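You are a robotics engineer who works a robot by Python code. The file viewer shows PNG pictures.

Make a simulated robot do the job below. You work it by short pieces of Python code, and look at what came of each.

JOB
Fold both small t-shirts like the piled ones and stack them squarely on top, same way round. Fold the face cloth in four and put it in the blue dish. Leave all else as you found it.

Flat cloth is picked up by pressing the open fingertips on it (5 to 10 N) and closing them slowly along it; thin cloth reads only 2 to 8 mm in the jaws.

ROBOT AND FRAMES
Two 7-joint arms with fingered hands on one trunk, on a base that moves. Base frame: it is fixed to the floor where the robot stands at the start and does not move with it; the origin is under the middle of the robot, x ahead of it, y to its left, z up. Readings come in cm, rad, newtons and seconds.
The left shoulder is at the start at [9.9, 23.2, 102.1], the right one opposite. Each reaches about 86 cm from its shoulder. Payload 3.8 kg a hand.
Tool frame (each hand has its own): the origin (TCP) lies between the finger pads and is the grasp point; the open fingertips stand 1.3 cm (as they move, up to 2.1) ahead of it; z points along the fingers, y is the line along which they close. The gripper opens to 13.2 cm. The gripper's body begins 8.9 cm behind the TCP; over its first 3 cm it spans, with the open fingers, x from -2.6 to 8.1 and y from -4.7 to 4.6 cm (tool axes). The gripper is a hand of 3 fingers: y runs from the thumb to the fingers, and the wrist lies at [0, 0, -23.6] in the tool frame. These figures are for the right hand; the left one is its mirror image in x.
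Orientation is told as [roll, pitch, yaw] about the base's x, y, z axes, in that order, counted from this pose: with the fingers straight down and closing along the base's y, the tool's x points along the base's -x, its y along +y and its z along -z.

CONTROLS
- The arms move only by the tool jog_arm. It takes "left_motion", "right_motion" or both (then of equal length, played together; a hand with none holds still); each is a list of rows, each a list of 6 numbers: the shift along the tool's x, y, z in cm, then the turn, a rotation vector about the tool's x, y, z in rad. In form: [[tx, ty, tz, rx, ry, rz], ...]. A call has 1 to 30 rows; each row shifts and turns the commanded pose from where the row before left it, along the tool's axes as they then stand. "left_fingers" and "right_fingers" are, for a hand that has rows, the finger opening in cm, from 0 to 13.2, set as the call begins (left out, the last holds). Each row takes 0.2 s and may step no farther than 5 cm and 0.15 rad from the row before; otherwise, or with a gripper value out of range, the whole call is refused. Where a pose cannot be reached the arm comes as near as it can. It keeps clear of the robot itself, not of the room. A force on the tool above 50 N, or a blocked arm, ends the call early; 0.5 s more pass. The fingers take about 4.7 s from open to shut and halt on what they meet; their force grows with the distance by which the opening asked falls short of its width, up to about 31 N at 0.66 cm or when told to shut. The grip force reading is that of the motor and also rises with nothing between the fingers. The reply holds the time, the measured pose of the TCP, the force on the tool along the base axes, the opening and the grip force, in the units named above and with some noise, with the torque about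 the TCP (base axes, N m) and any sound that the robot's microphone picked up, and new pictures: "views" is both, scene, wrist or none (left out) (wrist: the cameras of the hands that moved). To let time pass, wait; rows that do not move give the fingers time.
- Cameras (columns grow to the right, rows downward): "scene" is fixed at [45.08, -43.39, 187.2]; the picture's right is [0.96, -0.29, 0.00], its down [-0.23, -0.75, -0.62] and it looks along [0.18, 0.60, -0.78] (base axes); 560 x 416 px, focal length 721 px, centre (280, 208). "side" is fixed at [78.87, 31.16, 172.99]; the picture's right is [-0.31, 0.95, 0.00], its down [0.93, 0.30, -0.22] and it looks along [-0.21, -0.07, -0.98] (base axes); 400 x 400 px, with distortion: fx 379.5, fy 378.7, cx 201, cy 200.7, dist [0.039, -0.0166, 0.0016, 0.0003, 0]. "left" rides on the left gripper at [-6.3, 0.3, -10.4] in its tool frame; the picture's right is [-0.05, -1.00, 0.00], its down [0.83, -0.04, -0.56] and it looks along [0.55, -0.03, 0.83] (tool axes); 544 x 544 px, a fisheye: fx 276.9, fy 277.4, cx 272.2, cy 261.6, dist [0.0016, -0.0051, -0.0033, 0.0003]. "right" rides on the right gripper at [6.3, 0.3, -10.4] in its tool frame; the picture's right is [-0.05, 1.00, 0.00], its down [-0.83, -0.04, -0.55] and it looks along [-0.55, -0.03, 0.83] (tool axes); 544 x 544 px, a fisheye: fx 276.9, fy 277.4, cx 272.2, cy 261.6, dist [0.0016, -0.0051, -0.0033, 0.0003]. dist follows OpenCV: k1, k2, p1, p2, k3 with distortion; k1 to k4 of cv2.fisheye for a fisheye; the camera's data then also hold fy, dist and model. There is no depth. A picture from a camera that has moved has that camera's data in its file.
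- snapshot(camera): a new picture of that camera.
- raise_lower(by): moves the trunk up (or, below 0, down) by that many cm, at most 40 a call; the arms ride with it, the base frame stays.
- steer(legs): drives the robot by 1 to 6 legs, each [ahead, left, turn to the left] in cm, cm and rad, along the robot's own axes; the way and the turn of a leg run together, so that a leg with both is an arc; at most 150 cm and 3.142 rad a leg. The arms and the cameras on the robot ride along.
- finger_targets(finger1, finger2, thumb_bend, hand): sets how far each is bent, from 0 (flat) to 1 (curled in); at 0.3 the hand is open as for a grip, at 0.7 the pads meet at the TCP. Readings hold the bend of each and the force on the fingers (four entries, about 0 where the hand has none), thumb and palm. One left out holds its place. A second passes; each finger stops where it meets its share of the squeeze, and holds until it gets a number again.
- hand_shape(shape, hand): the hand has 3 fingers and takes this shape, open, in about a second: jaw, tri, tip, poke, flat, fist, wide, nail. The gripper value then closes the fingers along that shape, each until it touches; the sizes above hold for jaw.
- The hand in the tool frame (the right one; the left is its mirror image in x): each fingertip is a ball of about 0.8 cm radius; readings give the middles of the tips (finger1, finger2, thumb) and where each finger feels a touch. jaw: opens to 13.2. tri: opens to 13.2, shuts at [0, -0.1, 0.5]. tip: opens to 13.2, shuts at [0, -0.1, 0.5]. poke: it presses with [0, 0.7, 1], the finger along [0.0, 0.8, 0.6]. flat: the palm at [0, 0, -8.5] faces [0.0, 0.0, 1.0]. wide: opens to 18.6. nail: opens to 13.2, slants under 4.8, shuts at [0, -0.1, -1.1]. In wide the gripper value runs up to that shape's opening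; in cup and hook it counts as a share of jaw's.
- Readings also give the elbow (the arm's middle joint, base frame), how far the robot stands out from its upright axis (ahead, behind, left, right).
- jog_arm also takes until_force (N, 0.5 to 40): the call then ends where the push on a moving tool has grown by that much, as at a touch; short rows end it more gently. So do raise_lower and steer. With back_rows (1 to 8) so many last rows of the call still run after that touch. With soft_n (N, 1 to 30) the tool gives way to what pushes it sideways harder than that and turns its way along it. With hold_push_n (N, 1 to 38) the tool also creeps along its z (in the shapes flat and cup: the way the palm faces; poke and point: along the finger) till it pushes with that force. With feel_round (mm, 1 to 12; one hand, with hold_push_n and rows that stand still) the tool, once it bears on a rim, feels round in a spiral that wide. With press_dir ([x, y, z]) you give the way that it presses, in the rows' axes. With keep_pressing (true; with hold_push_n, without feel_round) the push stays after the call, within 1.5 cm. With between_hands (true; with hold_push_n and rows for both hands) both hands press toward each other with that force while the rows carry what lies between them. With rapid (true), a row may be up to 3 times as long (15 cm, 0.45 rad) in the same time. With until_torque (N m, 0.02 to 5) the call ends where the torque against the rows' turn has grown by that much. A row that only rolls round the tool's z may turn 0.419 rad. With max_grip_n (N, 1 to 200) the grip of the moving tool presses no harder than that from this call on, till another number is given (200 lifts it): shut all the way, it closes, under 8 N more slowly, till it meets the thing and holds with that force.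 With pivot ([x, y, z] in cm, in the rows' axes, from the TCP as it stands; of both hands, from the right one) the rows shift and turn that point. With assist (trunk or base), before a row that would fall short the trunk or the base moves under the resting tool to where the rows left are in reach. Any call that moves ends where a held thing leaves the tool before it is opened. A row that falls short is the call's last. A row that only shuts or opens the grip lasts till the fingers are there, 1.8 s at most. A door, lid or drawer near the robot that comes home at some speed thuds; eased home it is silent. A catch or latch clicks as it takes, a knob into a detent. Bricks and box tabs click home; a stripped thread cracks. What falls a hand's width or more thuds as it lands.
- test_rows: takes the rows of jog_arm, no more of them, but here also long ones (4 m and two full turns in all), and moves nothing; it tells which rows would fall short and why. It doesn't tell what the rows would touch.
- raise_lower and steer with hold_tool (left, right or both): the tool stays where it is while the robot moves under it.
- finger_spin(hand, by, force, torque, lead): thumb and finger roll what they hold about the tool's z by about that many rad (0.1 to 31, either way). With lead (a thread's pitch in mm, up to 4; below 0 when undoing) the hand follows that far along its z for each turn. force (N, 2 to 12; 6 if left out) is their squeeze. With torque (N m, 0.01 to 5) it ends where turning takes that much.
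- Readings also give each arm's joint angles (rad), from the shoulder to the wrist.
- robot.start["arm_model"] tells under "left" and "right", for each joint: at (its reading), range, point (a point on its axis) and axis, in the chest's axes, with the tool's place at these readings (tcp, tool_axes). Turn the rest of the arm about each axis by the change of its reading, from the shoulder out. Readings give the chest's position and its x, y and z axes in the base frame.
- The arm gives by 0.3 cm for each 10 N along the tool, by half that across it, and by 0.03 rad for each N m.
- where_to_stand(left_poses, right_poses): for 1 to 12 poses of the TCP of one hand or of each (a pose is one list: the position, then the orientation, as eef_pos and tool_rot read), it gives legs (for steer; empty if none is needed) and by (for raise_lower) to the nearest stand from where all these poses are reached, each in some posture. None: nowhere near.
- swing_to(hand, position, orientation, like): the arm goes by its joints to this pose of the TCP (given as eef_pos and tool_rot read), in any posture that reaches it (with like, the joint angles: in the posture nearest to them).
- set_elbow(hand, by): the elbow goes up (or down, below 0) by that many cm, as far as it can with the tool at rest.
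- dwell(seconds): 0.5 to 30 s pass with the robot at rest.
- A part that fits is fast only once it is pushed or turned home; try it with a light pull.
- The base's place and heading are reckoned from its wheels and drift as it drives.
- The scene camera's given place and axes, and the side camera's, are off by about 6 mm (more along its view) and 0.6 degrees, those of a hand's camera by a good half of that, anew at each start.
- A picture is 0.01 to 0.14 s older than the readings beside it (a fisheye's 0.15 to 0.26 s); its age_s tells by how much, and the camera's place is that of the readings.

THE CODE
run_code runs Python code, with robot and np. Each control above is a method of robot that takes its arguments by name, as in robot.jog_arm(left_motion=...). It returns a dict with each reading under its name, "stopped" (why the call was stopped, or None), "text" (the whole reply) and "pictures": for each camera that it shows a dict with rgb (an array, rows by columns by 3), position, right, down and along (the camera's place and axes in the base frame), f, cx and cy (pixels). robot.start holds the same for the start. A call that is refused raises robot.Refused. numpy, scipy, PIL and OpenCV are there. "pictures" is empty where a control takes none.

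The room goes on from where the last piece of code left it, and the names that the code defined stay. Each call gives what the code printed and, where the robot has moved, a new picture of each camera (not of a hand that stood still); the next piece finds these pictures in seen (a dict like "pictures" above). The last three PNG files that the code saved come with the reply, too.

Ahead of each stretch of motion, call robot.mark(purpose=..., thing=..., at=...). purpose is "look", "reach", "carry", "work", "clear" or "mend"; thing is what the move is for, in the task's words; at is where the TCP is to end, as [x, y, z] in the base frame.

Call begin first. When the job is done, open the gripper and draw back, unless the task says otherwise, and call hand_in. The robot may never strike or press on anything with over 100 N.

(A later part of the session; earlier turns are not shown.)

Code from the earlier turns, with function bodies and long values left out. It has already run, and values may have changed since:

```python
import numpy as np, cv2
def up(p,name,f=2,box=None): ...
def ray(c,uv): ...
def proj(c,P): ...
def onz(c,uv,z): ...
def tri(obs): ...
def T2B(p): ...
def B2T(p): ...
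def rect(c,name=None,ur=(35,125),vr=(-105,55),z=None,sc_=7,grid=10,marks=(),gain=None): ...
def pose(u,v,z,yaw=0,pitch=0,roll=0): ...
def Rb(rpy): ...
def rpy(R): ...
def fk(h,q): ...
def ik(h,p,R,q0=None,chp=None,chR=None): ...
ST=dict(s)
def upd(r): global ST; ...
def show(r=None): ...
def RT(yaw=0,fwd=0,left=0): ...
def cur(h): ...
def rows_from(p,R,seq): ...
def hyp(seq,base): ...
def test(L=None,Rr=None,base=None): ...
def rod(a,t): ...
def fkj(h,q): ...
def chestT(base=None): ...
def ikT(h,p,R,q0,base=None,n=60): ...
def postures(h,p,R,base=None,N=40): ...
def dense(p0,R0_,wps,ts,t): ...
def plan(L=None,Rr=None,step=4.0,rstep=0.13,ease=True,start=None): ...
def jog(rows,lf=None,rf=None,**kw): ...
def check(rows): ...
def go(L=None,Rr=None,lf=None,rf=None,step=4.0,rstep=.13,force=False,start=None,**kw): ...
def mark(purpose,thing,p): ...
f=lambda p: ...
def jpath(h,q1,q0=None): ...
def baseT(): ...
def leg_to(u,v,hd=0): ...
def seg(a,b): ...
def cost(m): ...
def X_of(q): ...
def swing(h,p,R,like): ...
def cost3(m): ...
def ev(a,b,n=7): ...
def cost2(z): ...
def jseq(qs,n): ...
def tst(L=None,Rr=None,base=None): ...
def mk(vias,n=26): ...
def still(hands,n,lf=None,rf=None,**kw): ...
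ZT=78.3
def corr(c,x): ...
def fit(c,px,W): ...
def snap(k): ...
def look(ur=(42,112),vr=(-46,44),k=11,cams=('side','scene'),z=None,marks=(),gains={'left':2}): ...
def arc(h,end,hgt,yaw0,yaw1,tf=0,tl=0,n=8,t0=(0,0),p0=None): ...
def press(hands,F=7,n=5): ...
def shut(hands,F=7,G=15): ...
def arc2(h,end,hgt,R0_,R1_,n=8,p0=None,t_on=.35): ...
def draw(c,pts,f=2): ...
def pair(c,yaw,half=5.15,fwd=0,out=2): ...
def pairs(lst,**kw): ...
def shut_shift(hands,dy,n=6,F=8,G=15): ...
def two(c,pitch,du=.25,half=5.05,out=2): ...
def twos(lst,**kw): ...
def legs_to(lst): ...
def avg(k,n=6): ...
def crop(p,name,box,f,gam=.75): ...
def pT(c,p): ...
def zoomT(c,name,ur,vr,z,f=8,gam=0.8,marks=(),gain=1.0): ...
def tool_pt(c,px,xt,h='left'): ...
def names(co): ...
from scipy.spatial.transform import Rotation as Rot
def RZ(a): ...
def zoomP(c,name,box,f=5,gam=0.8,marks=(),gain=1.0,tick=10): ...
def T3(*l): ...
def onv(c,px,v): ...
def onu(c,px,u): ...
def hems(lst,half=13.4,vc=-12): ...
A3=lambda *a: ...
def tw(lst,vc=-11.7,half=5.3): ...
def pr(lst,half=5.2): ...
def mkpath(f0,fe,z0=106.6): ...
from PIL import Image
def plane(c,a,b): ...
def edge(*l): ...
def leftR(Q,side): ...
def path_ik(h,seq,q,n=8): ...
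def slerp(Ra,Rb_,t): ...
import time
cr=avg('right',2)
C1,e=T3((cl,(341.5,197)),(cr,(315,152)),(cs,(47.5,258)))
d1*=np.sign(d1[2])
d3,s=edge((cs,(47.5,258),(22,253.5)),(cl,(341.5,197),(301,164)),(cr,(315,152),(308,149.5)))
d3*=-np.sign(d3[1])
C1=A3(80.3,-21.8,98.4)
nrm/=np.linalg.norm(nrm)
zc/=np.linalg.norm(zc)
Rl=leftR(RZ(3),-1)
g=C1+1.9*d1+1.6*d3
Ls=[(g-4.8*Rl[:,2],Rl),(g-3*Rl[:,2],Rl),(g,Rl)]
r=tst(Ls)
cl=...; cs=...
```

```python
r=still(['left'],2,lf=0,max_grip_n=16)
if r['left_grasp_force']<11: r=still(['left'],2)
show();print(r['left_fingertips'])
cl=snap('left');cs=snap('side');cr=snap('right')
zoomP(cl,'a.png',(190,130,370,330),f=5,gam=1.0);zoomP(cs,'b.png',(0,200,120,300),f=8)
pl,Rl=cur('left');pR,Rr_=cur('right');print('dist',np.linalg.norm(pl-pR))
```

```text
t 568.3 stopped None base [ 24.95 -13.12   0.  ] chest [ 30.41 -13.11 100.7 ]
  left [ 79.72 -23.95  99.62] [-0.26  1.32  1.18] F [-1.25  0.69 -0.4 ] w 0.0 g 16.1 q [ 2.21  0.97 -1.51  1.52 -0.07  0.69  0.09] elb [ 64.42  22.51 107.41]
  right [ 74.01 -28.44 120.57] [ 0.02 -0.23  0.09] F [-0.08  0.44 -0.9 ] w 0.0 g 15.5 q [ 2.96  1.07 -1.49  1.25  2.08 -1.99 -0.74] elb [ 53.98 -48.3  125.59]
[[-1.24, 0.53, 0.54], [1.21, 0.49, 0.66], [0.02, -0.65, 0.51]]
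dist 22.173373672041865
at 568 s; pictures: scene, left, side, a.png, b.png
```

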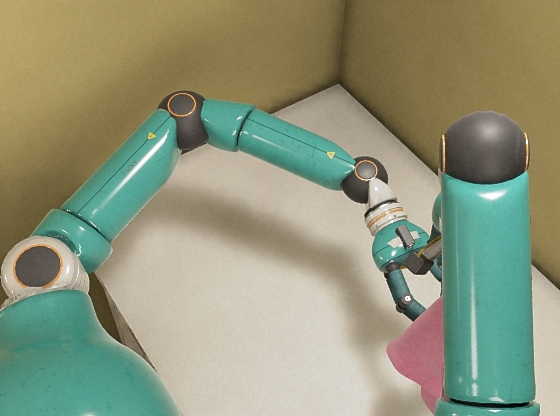

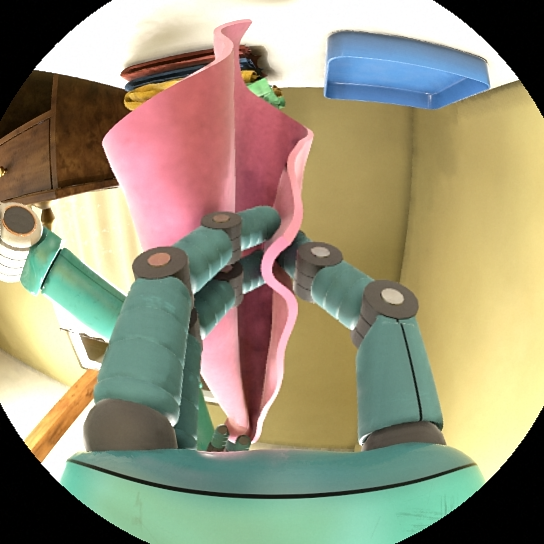

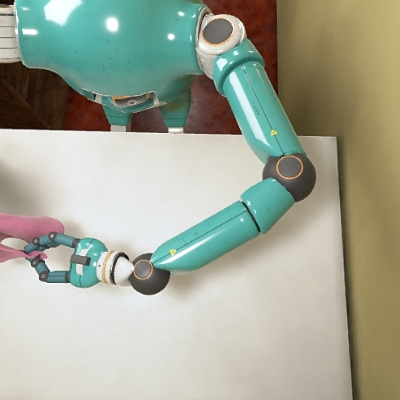

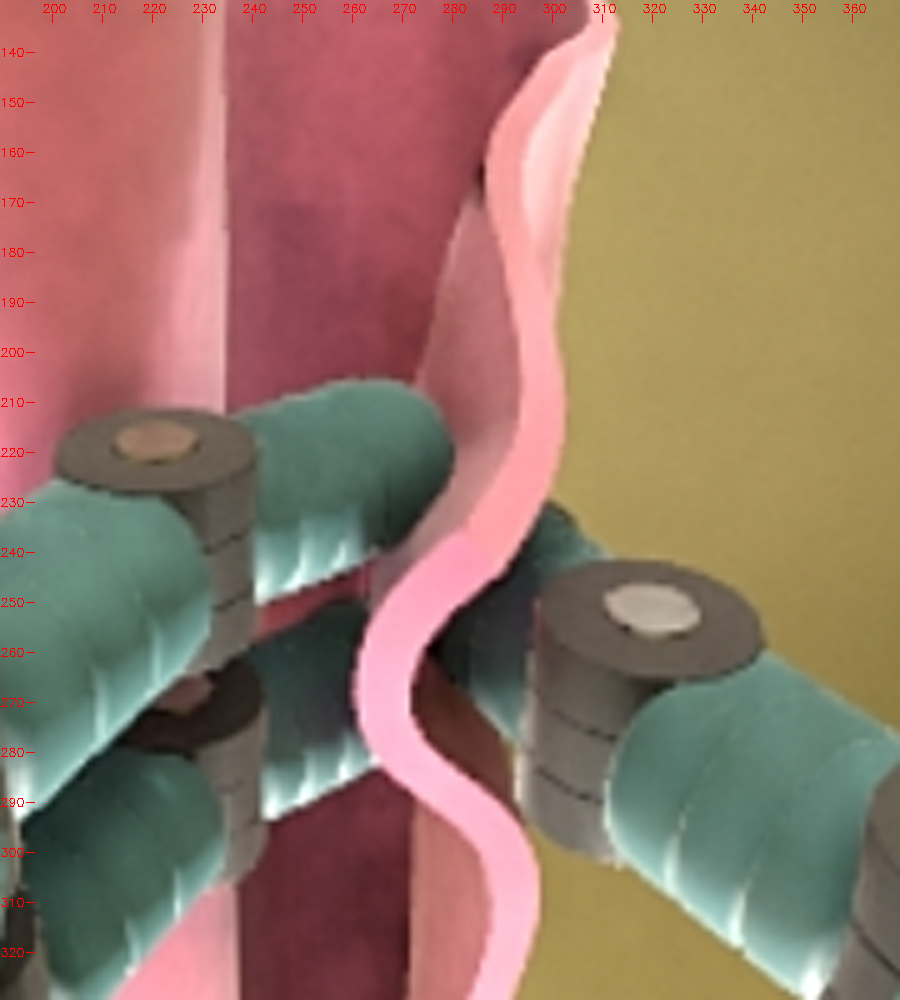

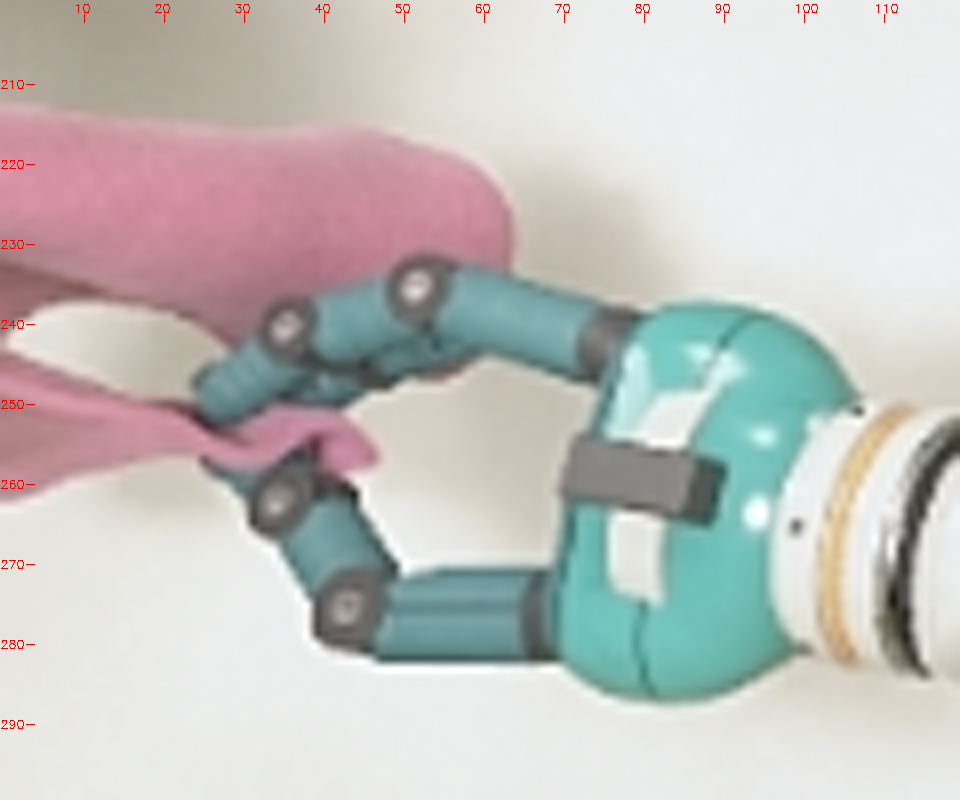

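```python
pl,Rl=cur('left');pR,Rr_=cur('right')
M0=(pl+pR)/2;D0=(pR-pl)/np.linalg.norm(pR-pl);M1=A3(71,-13,111.5);D1=A3(0,-1,0)
ax=np.cross(D0,D1);an=np.arccos(D0@D1);ax/=np.linalg.norm(ax)
Ls=[];Rs=[]
RLf=RT(90,20,-5);RRf=RT(90,20,5)
for t in (.25,.5,.75,1):
    D=Rot.from_rotvec(ax*an*t).apply(D0);M=M0+(M1-M0)*t+A3(0,0,1.5*np.sin(np.pi*t));hf=10.5 if t<1 else 10.9
    Ls.append((M-hf*D,slerp(Rl,RLf,t)));Rs.append((M+hf*D,slerp(Rr_,RRf,t)))
r=tst(Ls,Rs);print(r)
for o in path_ik('left',Ls,np.array(ST['left_joint angles']),4):print('   ',o)
if all('every row' in x for x in r):
    mark('work','face cloth',Ls[-1][0])
    go(Ls,Rs,step=2.2,rstep=.09);show()
```

```text
['every row is in reach']
    (np.float64(0.0), [59.0, 26.0, 117.0], 26, [2.6, 1.2, -1.8, 1.7, -0.3, 0.7, 0.4])
    (np.float64(0.0), [54.0, 27.0, 123.0], 27, [2.9, 1.2, -2.0, 1.8, -0.5, 0.9, 0.7])
    (np.float64(0.0), [53.0, 28.0, 123.0], 28, [2.9, 1.3, -1.7, 1.8, -0.9, 1.3, 1.1])
    (np.float64(0.0), [53.0, 26.0, 124.0], 27, [2.9, 1.2, -1.5, 1.8, -1.1, 1.6, 1.2])
t 572.2 stopped None base [ 24.95 -13.13   0.  ] chest [ 30.41 -13.12 100.75]
  left [ 70.99  -2.11 111.54] [-0.35  0.09  1.56] F [ 0.2  -1.42 -1.1 ] w 0.0 g 16.4 q [ 2.89  1.21 -1.47  1.8  -1.1   1.67  1.24] elb [ 53.53  26.3  123.11]
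  right [ 70.97 -23.9  111.47] [-0.34 -0.09  1.58] F [-0.01  0.32 -0.6 ] w 0.0 g 15.5 q [ 2.75  1.19 -1.28  1.8   1.99 -1.76 -1.85] elb [ 55.74 -52.14 121.2 ]
at 572 s; pictures: scene, right, left, side
```

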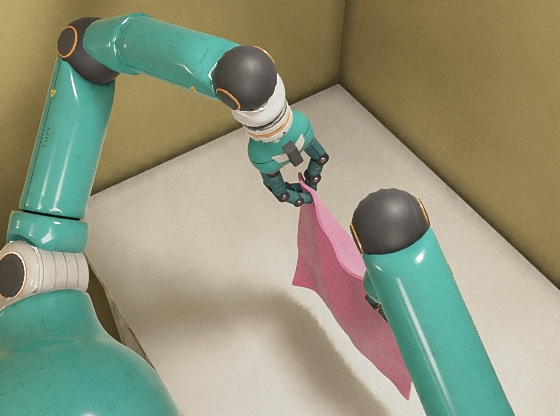

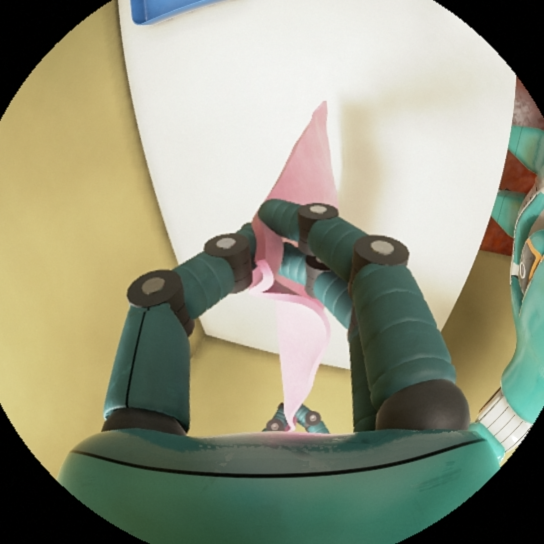

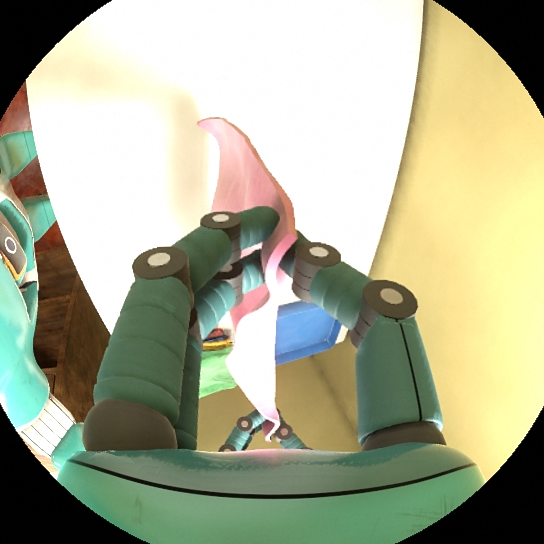

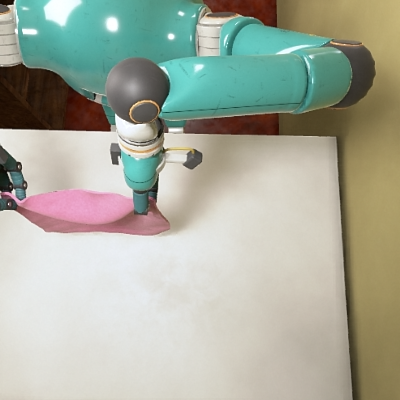

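```python
time.sleep(2)
cs=avg('side',2);cl=avg('left',2);cr=avg('right',2);cc=avg('scene',2)
zoomP(cs,'a.png',(0,150,190,260),f=6)
zoomP(cc,'b.png',(270,150,430,416),f=4)
a=np.asarray(cl['rgb'])[90:470,150:350];b=np.asarray(cr['rgb'])[80:460,200:400]
Image.fromarray(np.hstack([a,b])).resize((1000,950),Image.LANCZOS).save('c.png')
```

```text
at 575 s; pictures: a.png, b.png, c.png
```

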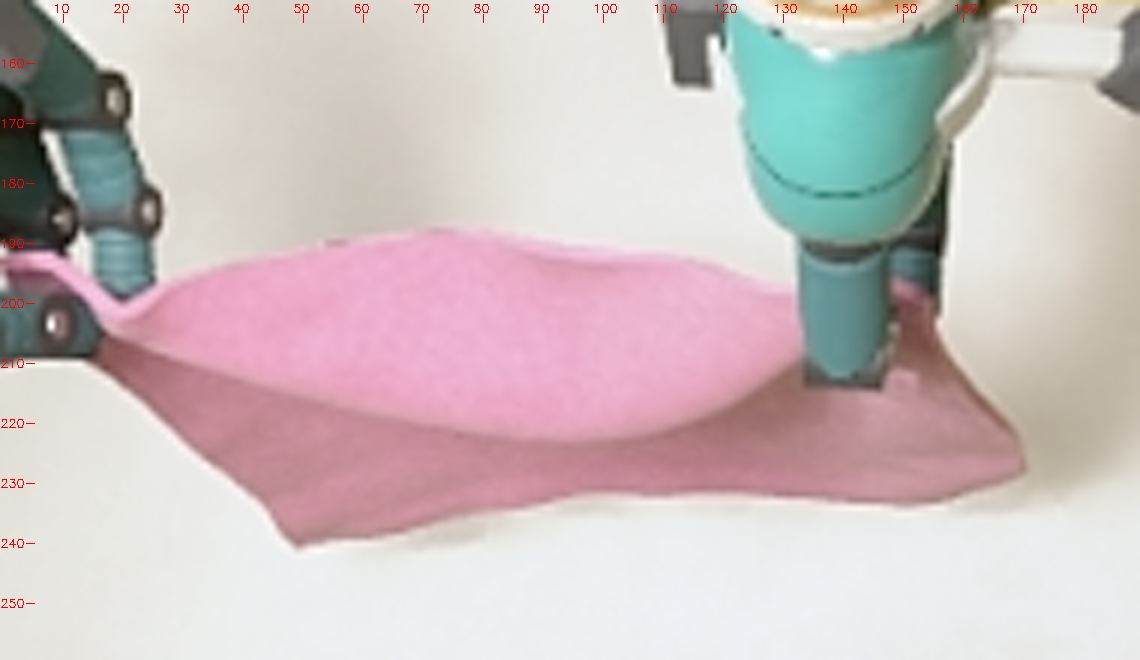

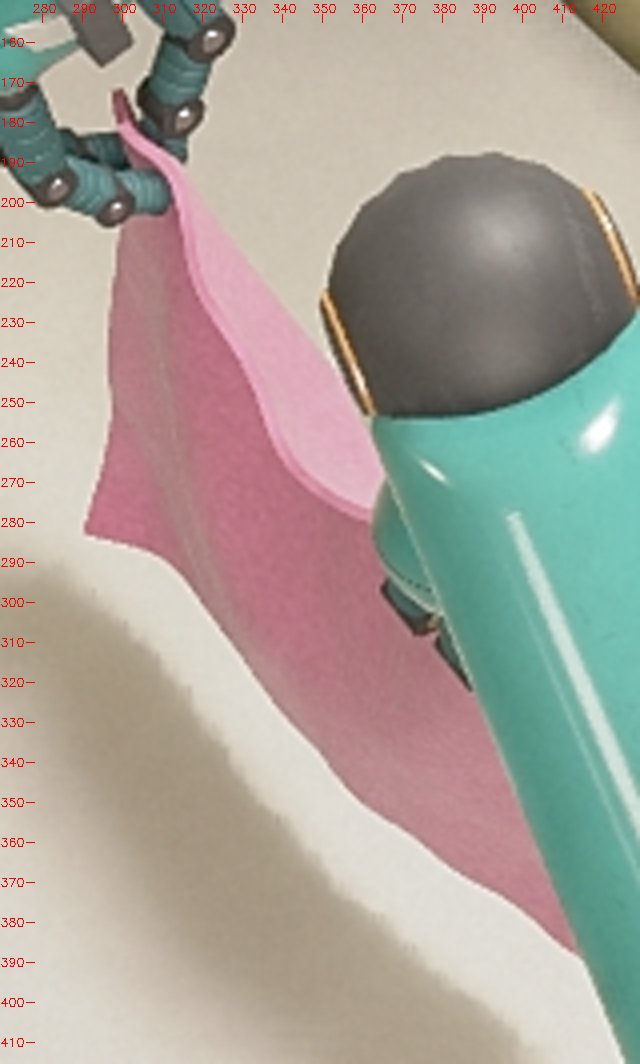

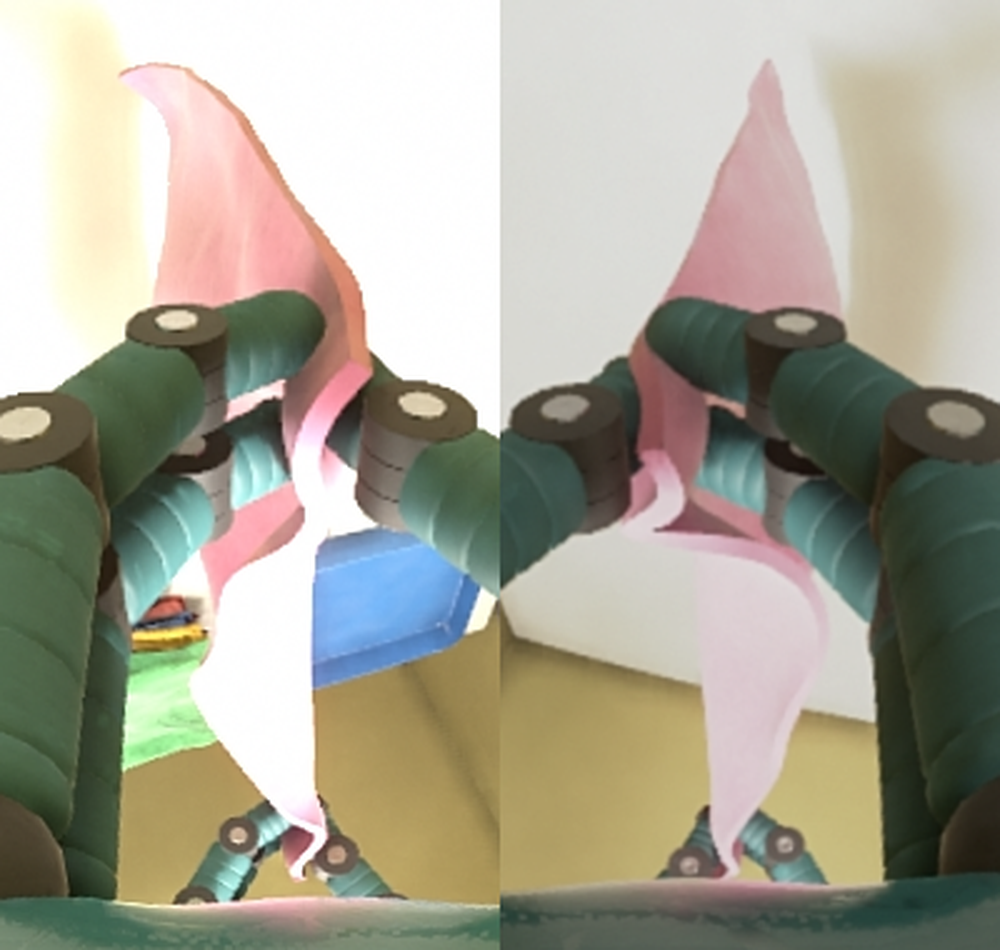

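```python
BL,e=T3((cs,(170,227.5)),(cc,(290.5,282.5)),(cl,(174,104.5)));print('BL',BL,e)
print(T3((cs,(170,227.5)),(cl,(150+120/2.5,90+76/2.5))),T3((cc,(290.5,282.5)),(cl,(150+120/2.5,90+76/2.5))),T3((cs,(170,227.5)),(cc,(290.5,282.5))))
print('BR',T3((cs,(49,240.5)),(cr,(200+269/2.5,80+58/2.5))))
print('top mid',T3((cs,(75,188)),(cc,(342,266))))
print('TL corner',T3((cc,(299,171.5)),(cl,(150+362/2.5,90+365/2.5))))
```

```text
BL [69.7  0.3 83.7] [[2.8, -5.7], [-4.6, 2.5], [17.3, 4.2]]
(array([70.8, -0.8, 83.1]), [[-2.3, -0.9], [1.3, -4.1]]) (array([70.1, -0.8, 85.8]), [[1.6, -0.4], [-2.1, -0.7]]) (array([70.8, -0. , 83.9]), [[1.0, -1.1], [2.1, 0.3]])
BR (array([ 75. , -27. ,  86.5]), [[-0.3, 0.3], [0.6, 0.4]])
top mid (array([ 68.2, -14.6, 108.8]), [[0.5, -0.4], [0.8, 0.1]])
TL corner (array([ 71. ,  -0.6, 112.9]), [[1.2, -1.1], [-5.9, -0.9]])
at 575 s; pictures: none, as the robot has not moved
```

```python
def two(lst,vc=-12,half=11.5,lean=4):
    L_=[];R_=[]
    for e in lst:
        u,z,fw=e[:3]
        L_.append((A3(u,vc+half,z),RT(90,fw,0)@Rot.from_euler('y',lean,degrees=True).as_matrix()));R_.append((A3(u,vc-half,z),RT(90,fw,0)@Rot.from_euler('y',-lean,degrees=True).as_matrix()))
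    return L_,R_
Lx,Rx=two([(42,101,10)]);print(Lx[0][1][:,2].round(2),Rx[0][1][:,2].round(2))
seq=[(42.5,101.3,12),(50,98.5,15),(57,92.5,25),(52,88.5,50),(46.5,84.5,65),(44,81.5,70),(37,80,73)]
Lx,Rx=two(seq)
print(tst(Lx,Rx,base=(-8,-12,0)))
q=np.array(ST['right_joint angles'])
for p,R in Rx:
    q,e,P=ikT('right',p,R,q,base=(-8,-12,0));print(round(e,1),P[3].round(0))
```

```text
[ 0.17 -0.07 -0.98] [ 0.17  0.07 -0.98]
['left hand would fall short: row 7 (row 7: joint 3, 4, 5 at its end (1 is at the shoulder); short by 5.9 cm and 0.035 rad; the last pose is in reach with the trunk moved by 5.0 cm; with assis', 'right hand would fall short: row 7 (row 7: joint 4 at its end (1 is at the shoulder); short by 6.9 cm and 0.035 rad; the last pose is in reach with the trunk moved by 5.0 cm; with assist the']
0.0 [ 26. -52. 117.]
0.0 [ 28. -50. 115.]
0.0 [ 30. -49. 112.]
0.0 [ 28. -54. 110.]
0.0 [ 29. -53. 105.]
0.1 [ 31. -35. 116.]
3.3 [ 31. -23. 110.]
at 575 s; pictures: scene, side
```

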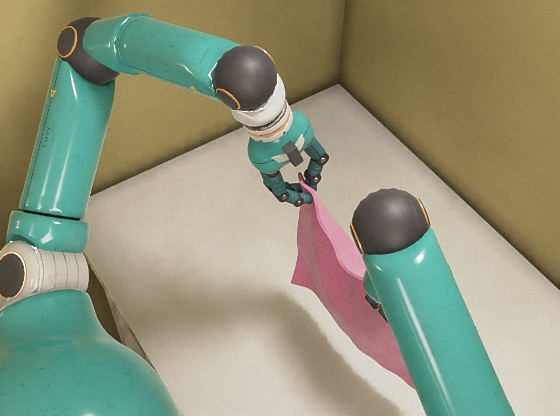

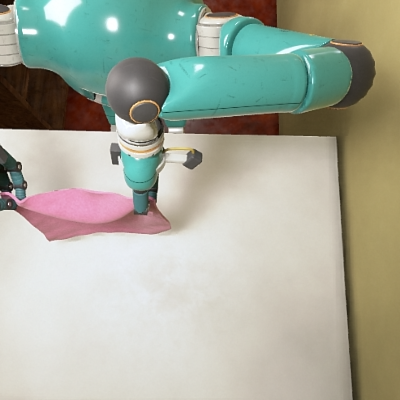

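```python
VC=-10
seq=[(42.5,101.3,12),(50,98.5,15),(57,92.5,28),(52,88.5,50),(46.5,84.5,62),(44,81.5,68),(39,81.5,68)]
Lx,Rx=two(seq,VC);r=tst(Lx,Rx,base=(-11,-10,0));print(r)
for h,S in (('left',Lx),('right',Rx)):
    q=np.array(ST[h+'_joint angles'])
    for p,R in S:
        q,e,P=ikT(h,p,R,q,base=(-11,-10,0));print(h,round(e,1),P[3].round(0))
if all('every row' in x for x in r):
    mark('work','face cloth',(35,1,111.5))
    upd(robot.steer(legs=legs_to([(-11,-10,0)])));show()
    mark('work','face cloth',Lx[0][0])
    go(*two([(40,107,15),(42,101.3,12)],VC),step=2,rstep=.06);show()
```

```text
['left hand would fall short: row 7 (row 7: joint 3, 4, 5 at its end (1 is at the shoulder); short by 1.2 cm and 0.0 rad; the last pose is in reach with the trunk moved by 5.0 cm; with assist ', 'right hand would fall short: row 7 (row 7: joint 4 at its end (1 is at the shoulder); short by 1.9 cm and 0.0 rad; the last pose is in reach with the trunk moved by 5.0 cm; with assist the r']
left 0.0 [ 22.  28. 119.]
left 0.0 [ 25.  26. 117.]
left 0.0 [ 26.  26. 114.]
left 0.0 [ 25.  30. 113.]
left 0.0 [ 26.  30. 109.]
left 0.7 [ 27.  14. 118.]
left 1.7 [ 28.  11. 116.]
right 0.0 [ 24. -48. 117.]
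right 0.0 [ 26. -46. 115.]
right 0.0 [ 27. -46. 111.]
right 0.0 [ 25. -51. 110.]
right 0.0 [ 26. -51. 106.]
right 0.0 [ 27. -50. 102.]
right 1.7 [ 28. -30. 117.]
at 575 s; pictures: scene, side
```

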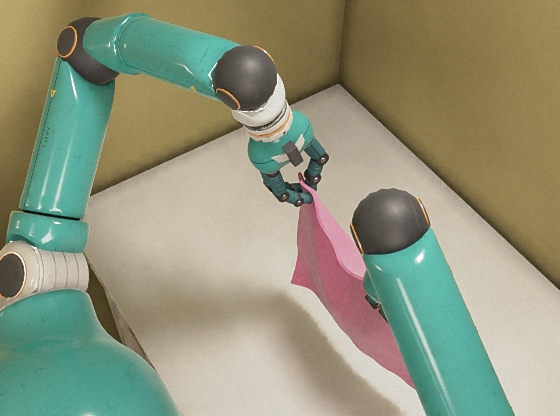

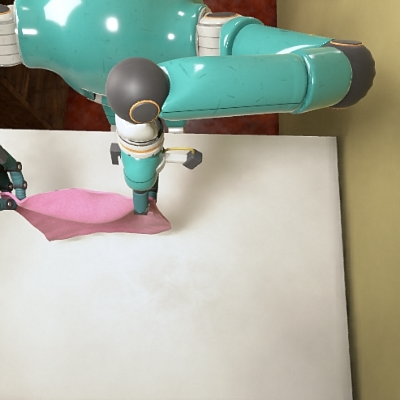

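```python
seq=[(42.5,101.3,12),(50,98.5,15),(57,92.5,28),(52,88.5,50),(46.5,84.5,62),(44,81.5,68),(40,81,68)]
Lx,Rx=two(seq,VC);r=tst(Lx,Rx,base=(-11.5,-10,0));print(r)
if all('every row' in x for x in r):
    mark('work','face cloth',(34.5,1,111.5))
    upd(robot.steer(legs=legs_to([(-11.5,-10,0)])));show()
    mark('work','face cloth',Lx[0][0])
    go(*two([(40,107,15),(42,101.3,12)],VC),step=2,rstep=.06);show()
```

```text
['every row is in reach']
t 577.8 stopped None base [-11.56 -10.15   0.01] chest [ -6.1  -10.09 100.73]
  left [ 34.37   1.25 111.56] [-0.35  0.09  1.57] F [-0.27 -1.59 -0.9 ] w 0.0 g 15.9 q [ 2.89  1.21 -1.47  1.8  -1.09  1.67  1.24] elb [ 16.71  29.53 123.1 ]
  right [ 34.6  -20.52 111.56] [-0.35 -0.09  1.59] F [-0.36  0.53 -0.6 ] w 0.0 g 15.6 q [ 2.75  1.19 -1.28  1.8   1.98 -1.76 -1.84] elb [ 19.67 -48.92 121.3 ]
t 580.3 stopped None base [-11.54 -10.15   0.01] chest [ -6.08 -10.1  100.67]
  left [ 42.01   1.56 101.28] [-0.21  0.07  1.56] F [-0.17 -1.62 -0.7 ] w 0.0 g 16.2 q [ 2.56  1.13 -1.42  1.68 -1.24  1.62  1.11] elb [ 22.62  28.29 117.01]
  right [ 41.96 -21.45 101.29] [-0.21 -0.07  1.59] F [-0.42  0.34 -0.3 ] w 0.0 g 16.3 q [ 2.53  1.15 -1.38  1.7   1.89 -1.64 -2.01] elb [ 23.33 -48.47 116.5 ]
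at 580 s; pictures: scene, right, left, side
```

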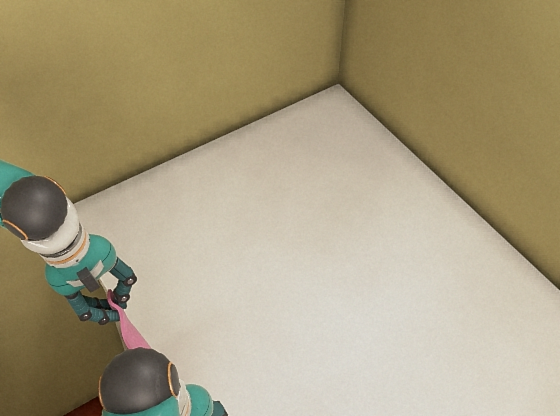

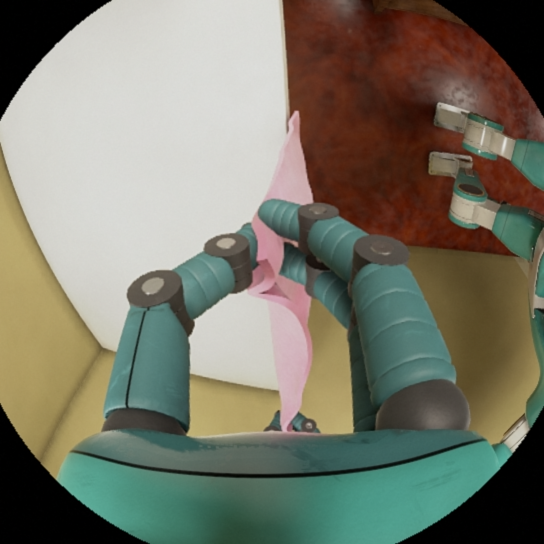

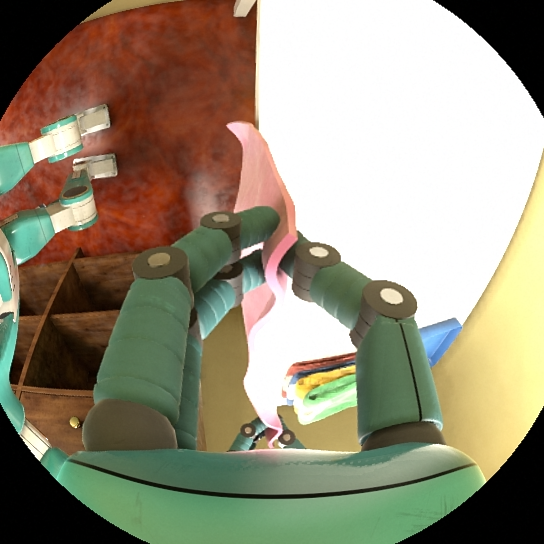

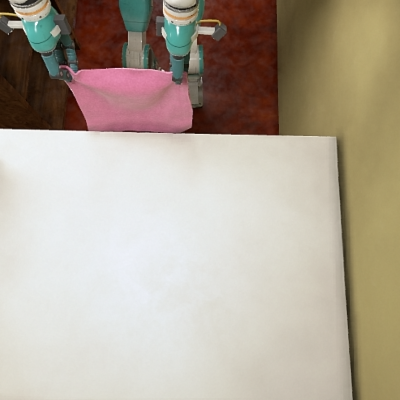

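```python
cl=snap('left');cr=snap('right')
print([B2T(onz(cl,np.array([p]),ZT)[0]).round(1) for p in ((259,30),(259,110))],[B2T(onz(cr,np.array([p]),ZT)[0]).round(1) for p in ((283,20),(286,110))])
Lx,Rx=two([(46,100.4,12),(51,97.8,16),(56,93.2,28)],VC,half=11.6)
mark('work','face cloth',Lx[-1][0])
go(Lx,Rx,step=1.5,rstep=.06);show()
cs=avg('side',2);zoomP(cs,'a.png',(50,70,240,200),f=6)
```

```text
[array([44.7, 14.3, 78.3]), array([45.1,  4.7, 78.3])] [array([ 44.9, -35.6,  78.3]), array([ 45.1, -24.6,  78.3])]
t 584.4 stopped None base [-11.57 -10.18   0.01] chest [ -6.11 -10.12 100.73]
  left [55.98  1.59 93.12] [-0.48  0.06  1.54] F [ 0.3  -1.45 -0.8 ] w 0.0 g 15.7 q [ 2.38  1.03 -1.52  1.51 -1.61  1.27  1.01] elb [ 25.97  26.33 112.29]
  right [ 55.94 -21.68  93.14] [-0.49 -0.07  1.6 ] F [-0.28  0.81 -0.1 ] w 0.0 g 16.3 q [ 2.34  1.06 -1.47  1.54  1.5  -1.29 -2.11] elb [ 26.52 -46.9  111.6 ]
at 585 s; pictures: scene, right, left, side, a.png
```

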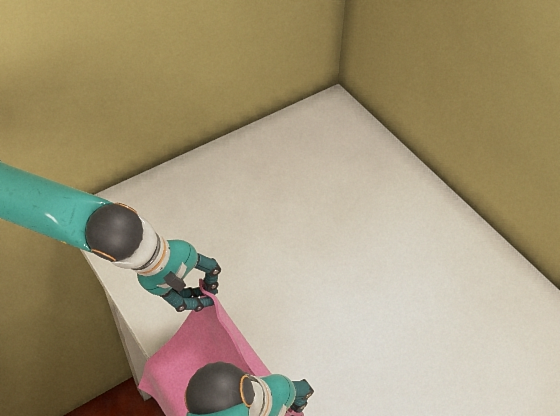

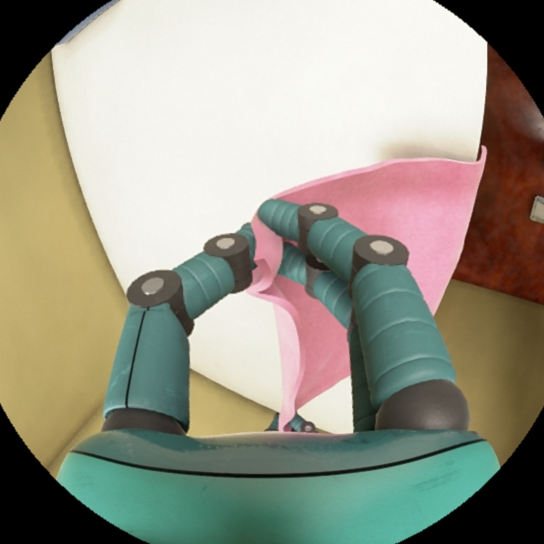

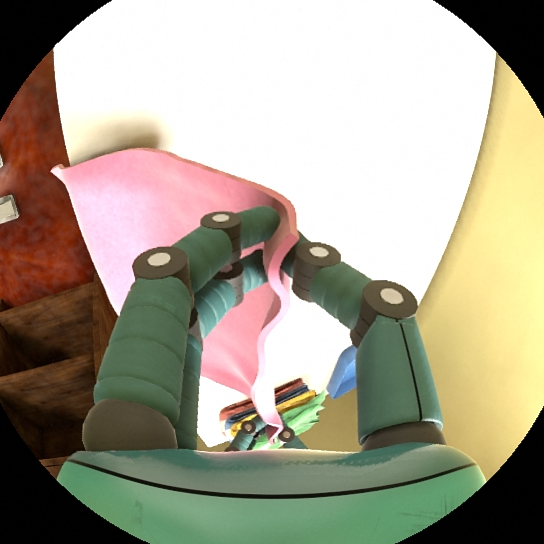

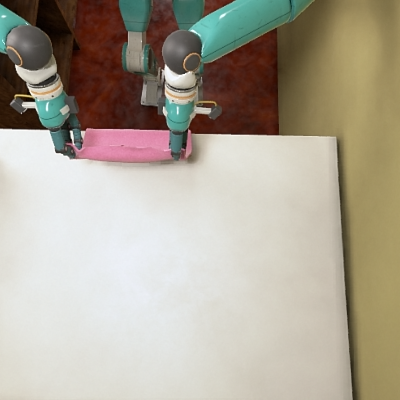

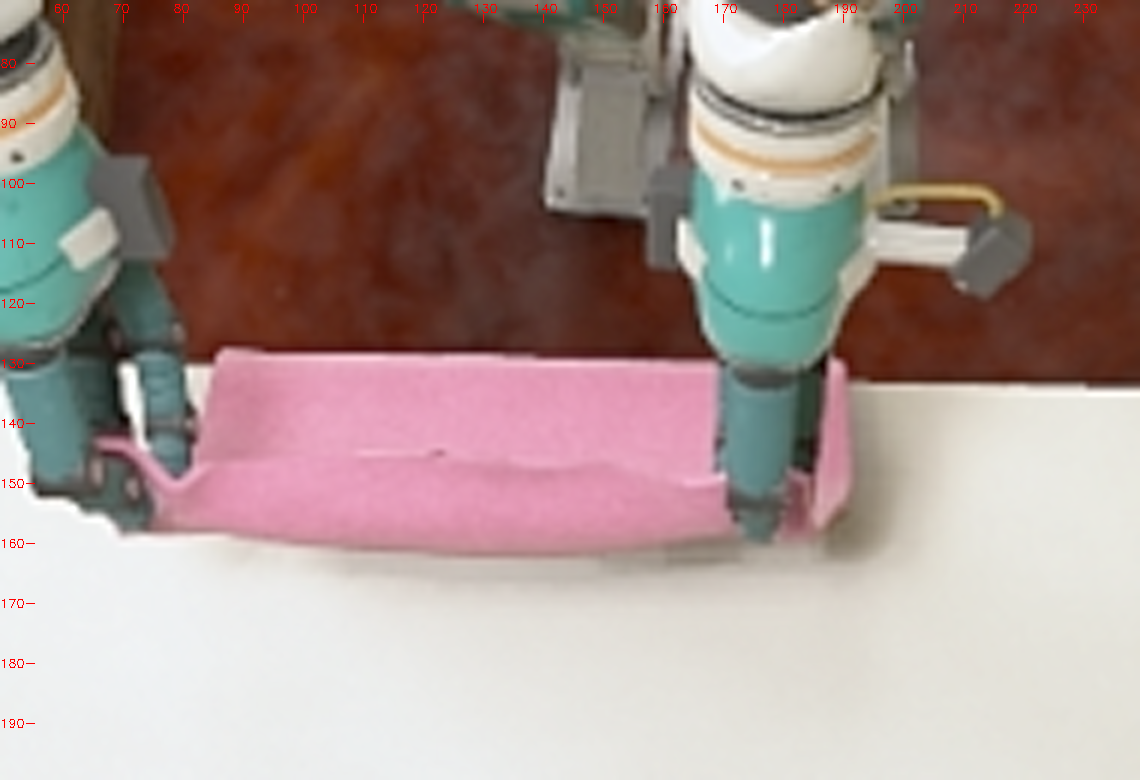

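```python
cl=avg('left',2);cr=avg('right',2);cc=avg('scene',2)
zoomP(cc,'a.png',(115,270,290,416),f=6)
zoomP(cl,'b.png',(35,115,305,260),f=4,gam=1.3)
zoomP(cr,'c.png',(250,115,520,260),f=4,gam=1.3)
```

```text
at 585 s; pictures: a.png, b.png, c.png
```

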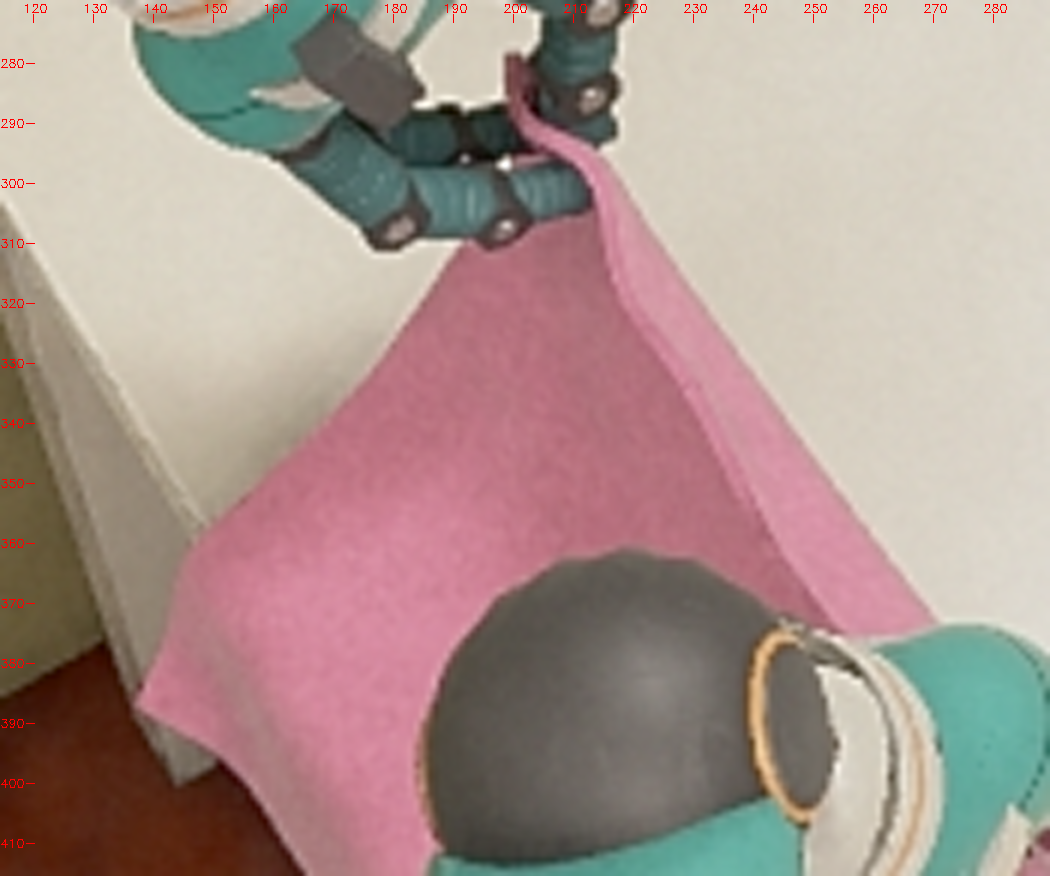

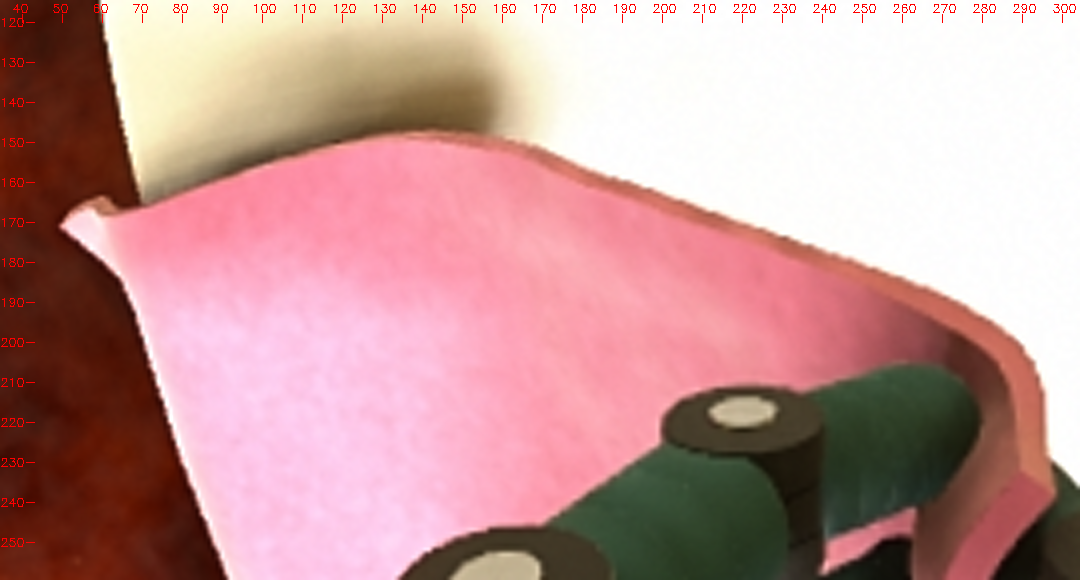

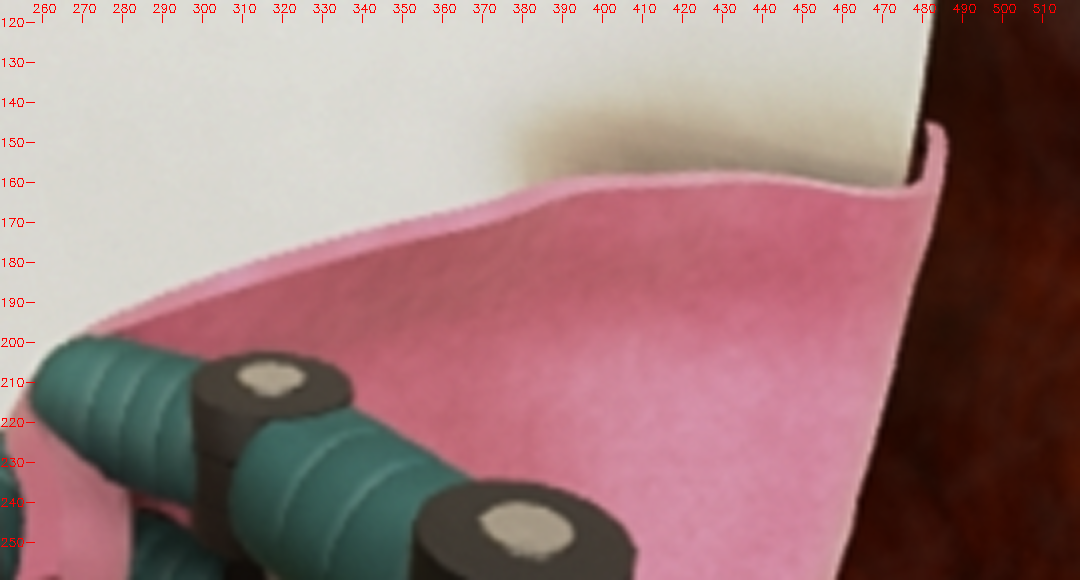

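```python
print('BL',T3((cc,(137,387)),(cl,(50,171))),T3((cc,(137,387)),(cs,(189.5,130.5))))
print('bend L',T3((cc,(148,359)),(cl,(70,166))))
print('BR by v',[onv(cr,(482,145),v).round(1) for v in(-23,-24,-25,-26)],'edge R',B2T(onz(cr,np.array([(476,162)]),ZT+.4)[0]).round(1))
print([onv(cs,(86,128.5),v).round(1) for v in(-23,-24,-25,-26)])
print('side L', [T3((cc,a),(cl,b)) for a,b in (((176,332),(140,148)),((192,310),(200,165)))])
```

```text
BL (array([41.4,  2.5, 73.4]), [[2.2, 0.0], [-3.2, -0.6]]) (array([41.4,  3.3, 71.8]), [[1.0, 0.3], [0.4, -0.4]])
bend L (array([44.8,  3.5, 78.3]), [[2.7, -0.2], [-4.8, -0.7]])
BR by v [array([ 41.3, -23. ,  62.9]), array([ 43. , -24. ,  69.7]), array([ 44.7, -25. ,  76.5]), array([ 46.4, -26. ,  83.4])] edge R [ 45.5 -23.8  78.7]
[array([ 45.4, -23. ,  80.7]), array([ 44.1, -24. ,  77.6]), array([ 42.8, -25. ,  74.6]), array([ 41.5, -26. ,  71.6])]
side L [(array([50.8,  4.1, 81. ]), [[3.1, -1.1], [-7.1, -0.1]]), (array([54. ,  3.5, 86.2]), [[3.0, -2.1], [-9.8, 1.0]])]
at 585 s; pictures: none, as the robot has not moved
```

```python
Lx,Rx=two([(60,93,38)],VC,half=11.6)
Lx=[(Lx[0][0]+A3(.8,0,0),Lx[0][1])];Rx=[(Rx[0][0]+A3(-.6,0,0),Rx[0][1])]
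r=tst(Lx,Rx);print(r)
if all('every row' in x for x in r):
    mark('work','face cloth',Lx[-1][0])
    go(Lx,Rx,step=1.0,rstep=.05);show()
    cs=avg('side',2);cl=avg('left',2);cr=avg('right',2);cc=avg('scene',2)
    zoomP(cs,'a.png',(50,90,240,200),f=6)
    zoomP(cc,'b.png',(115,270,290,416),f=6)
    Image.fromarray(np.hstack([np.asarray(cl['rgb'])[110:330,10:310],np.asarray(cr['rgb'])[110:330,240:540]])).resize((1200,440),Image.LANCZOS).save('c.png')
```

```text
['every row is in reach']
t 586.2 stopped None base [-11.56 -10.18   0.01] chest [ -6.1  -10.12 100.73]
  left [60.81  1.54 92.95] [-0.67  0.05  1.53] F [-0.29 -0.96 -0.7 ] w 0.0 g 15.9 q [ 2.34  1.   -1.54  1.47 -1.8   1.13  1.05] elb [ 26.63  25.72 111.09]
  right [ 59.49 -21.61  93.07] [-0.66 -0.05  1.61] F [-0.31  0.72 -0.5 ] w 0.0 g 16.3 q [ 2.31  1.05 -1.49  1.55  1.31 -1.19 -2.05] elb [ 26.87 -46.82 110.81]
at 587 s; pictures: scene, right, left, side, a.png, b.png, c.png
```

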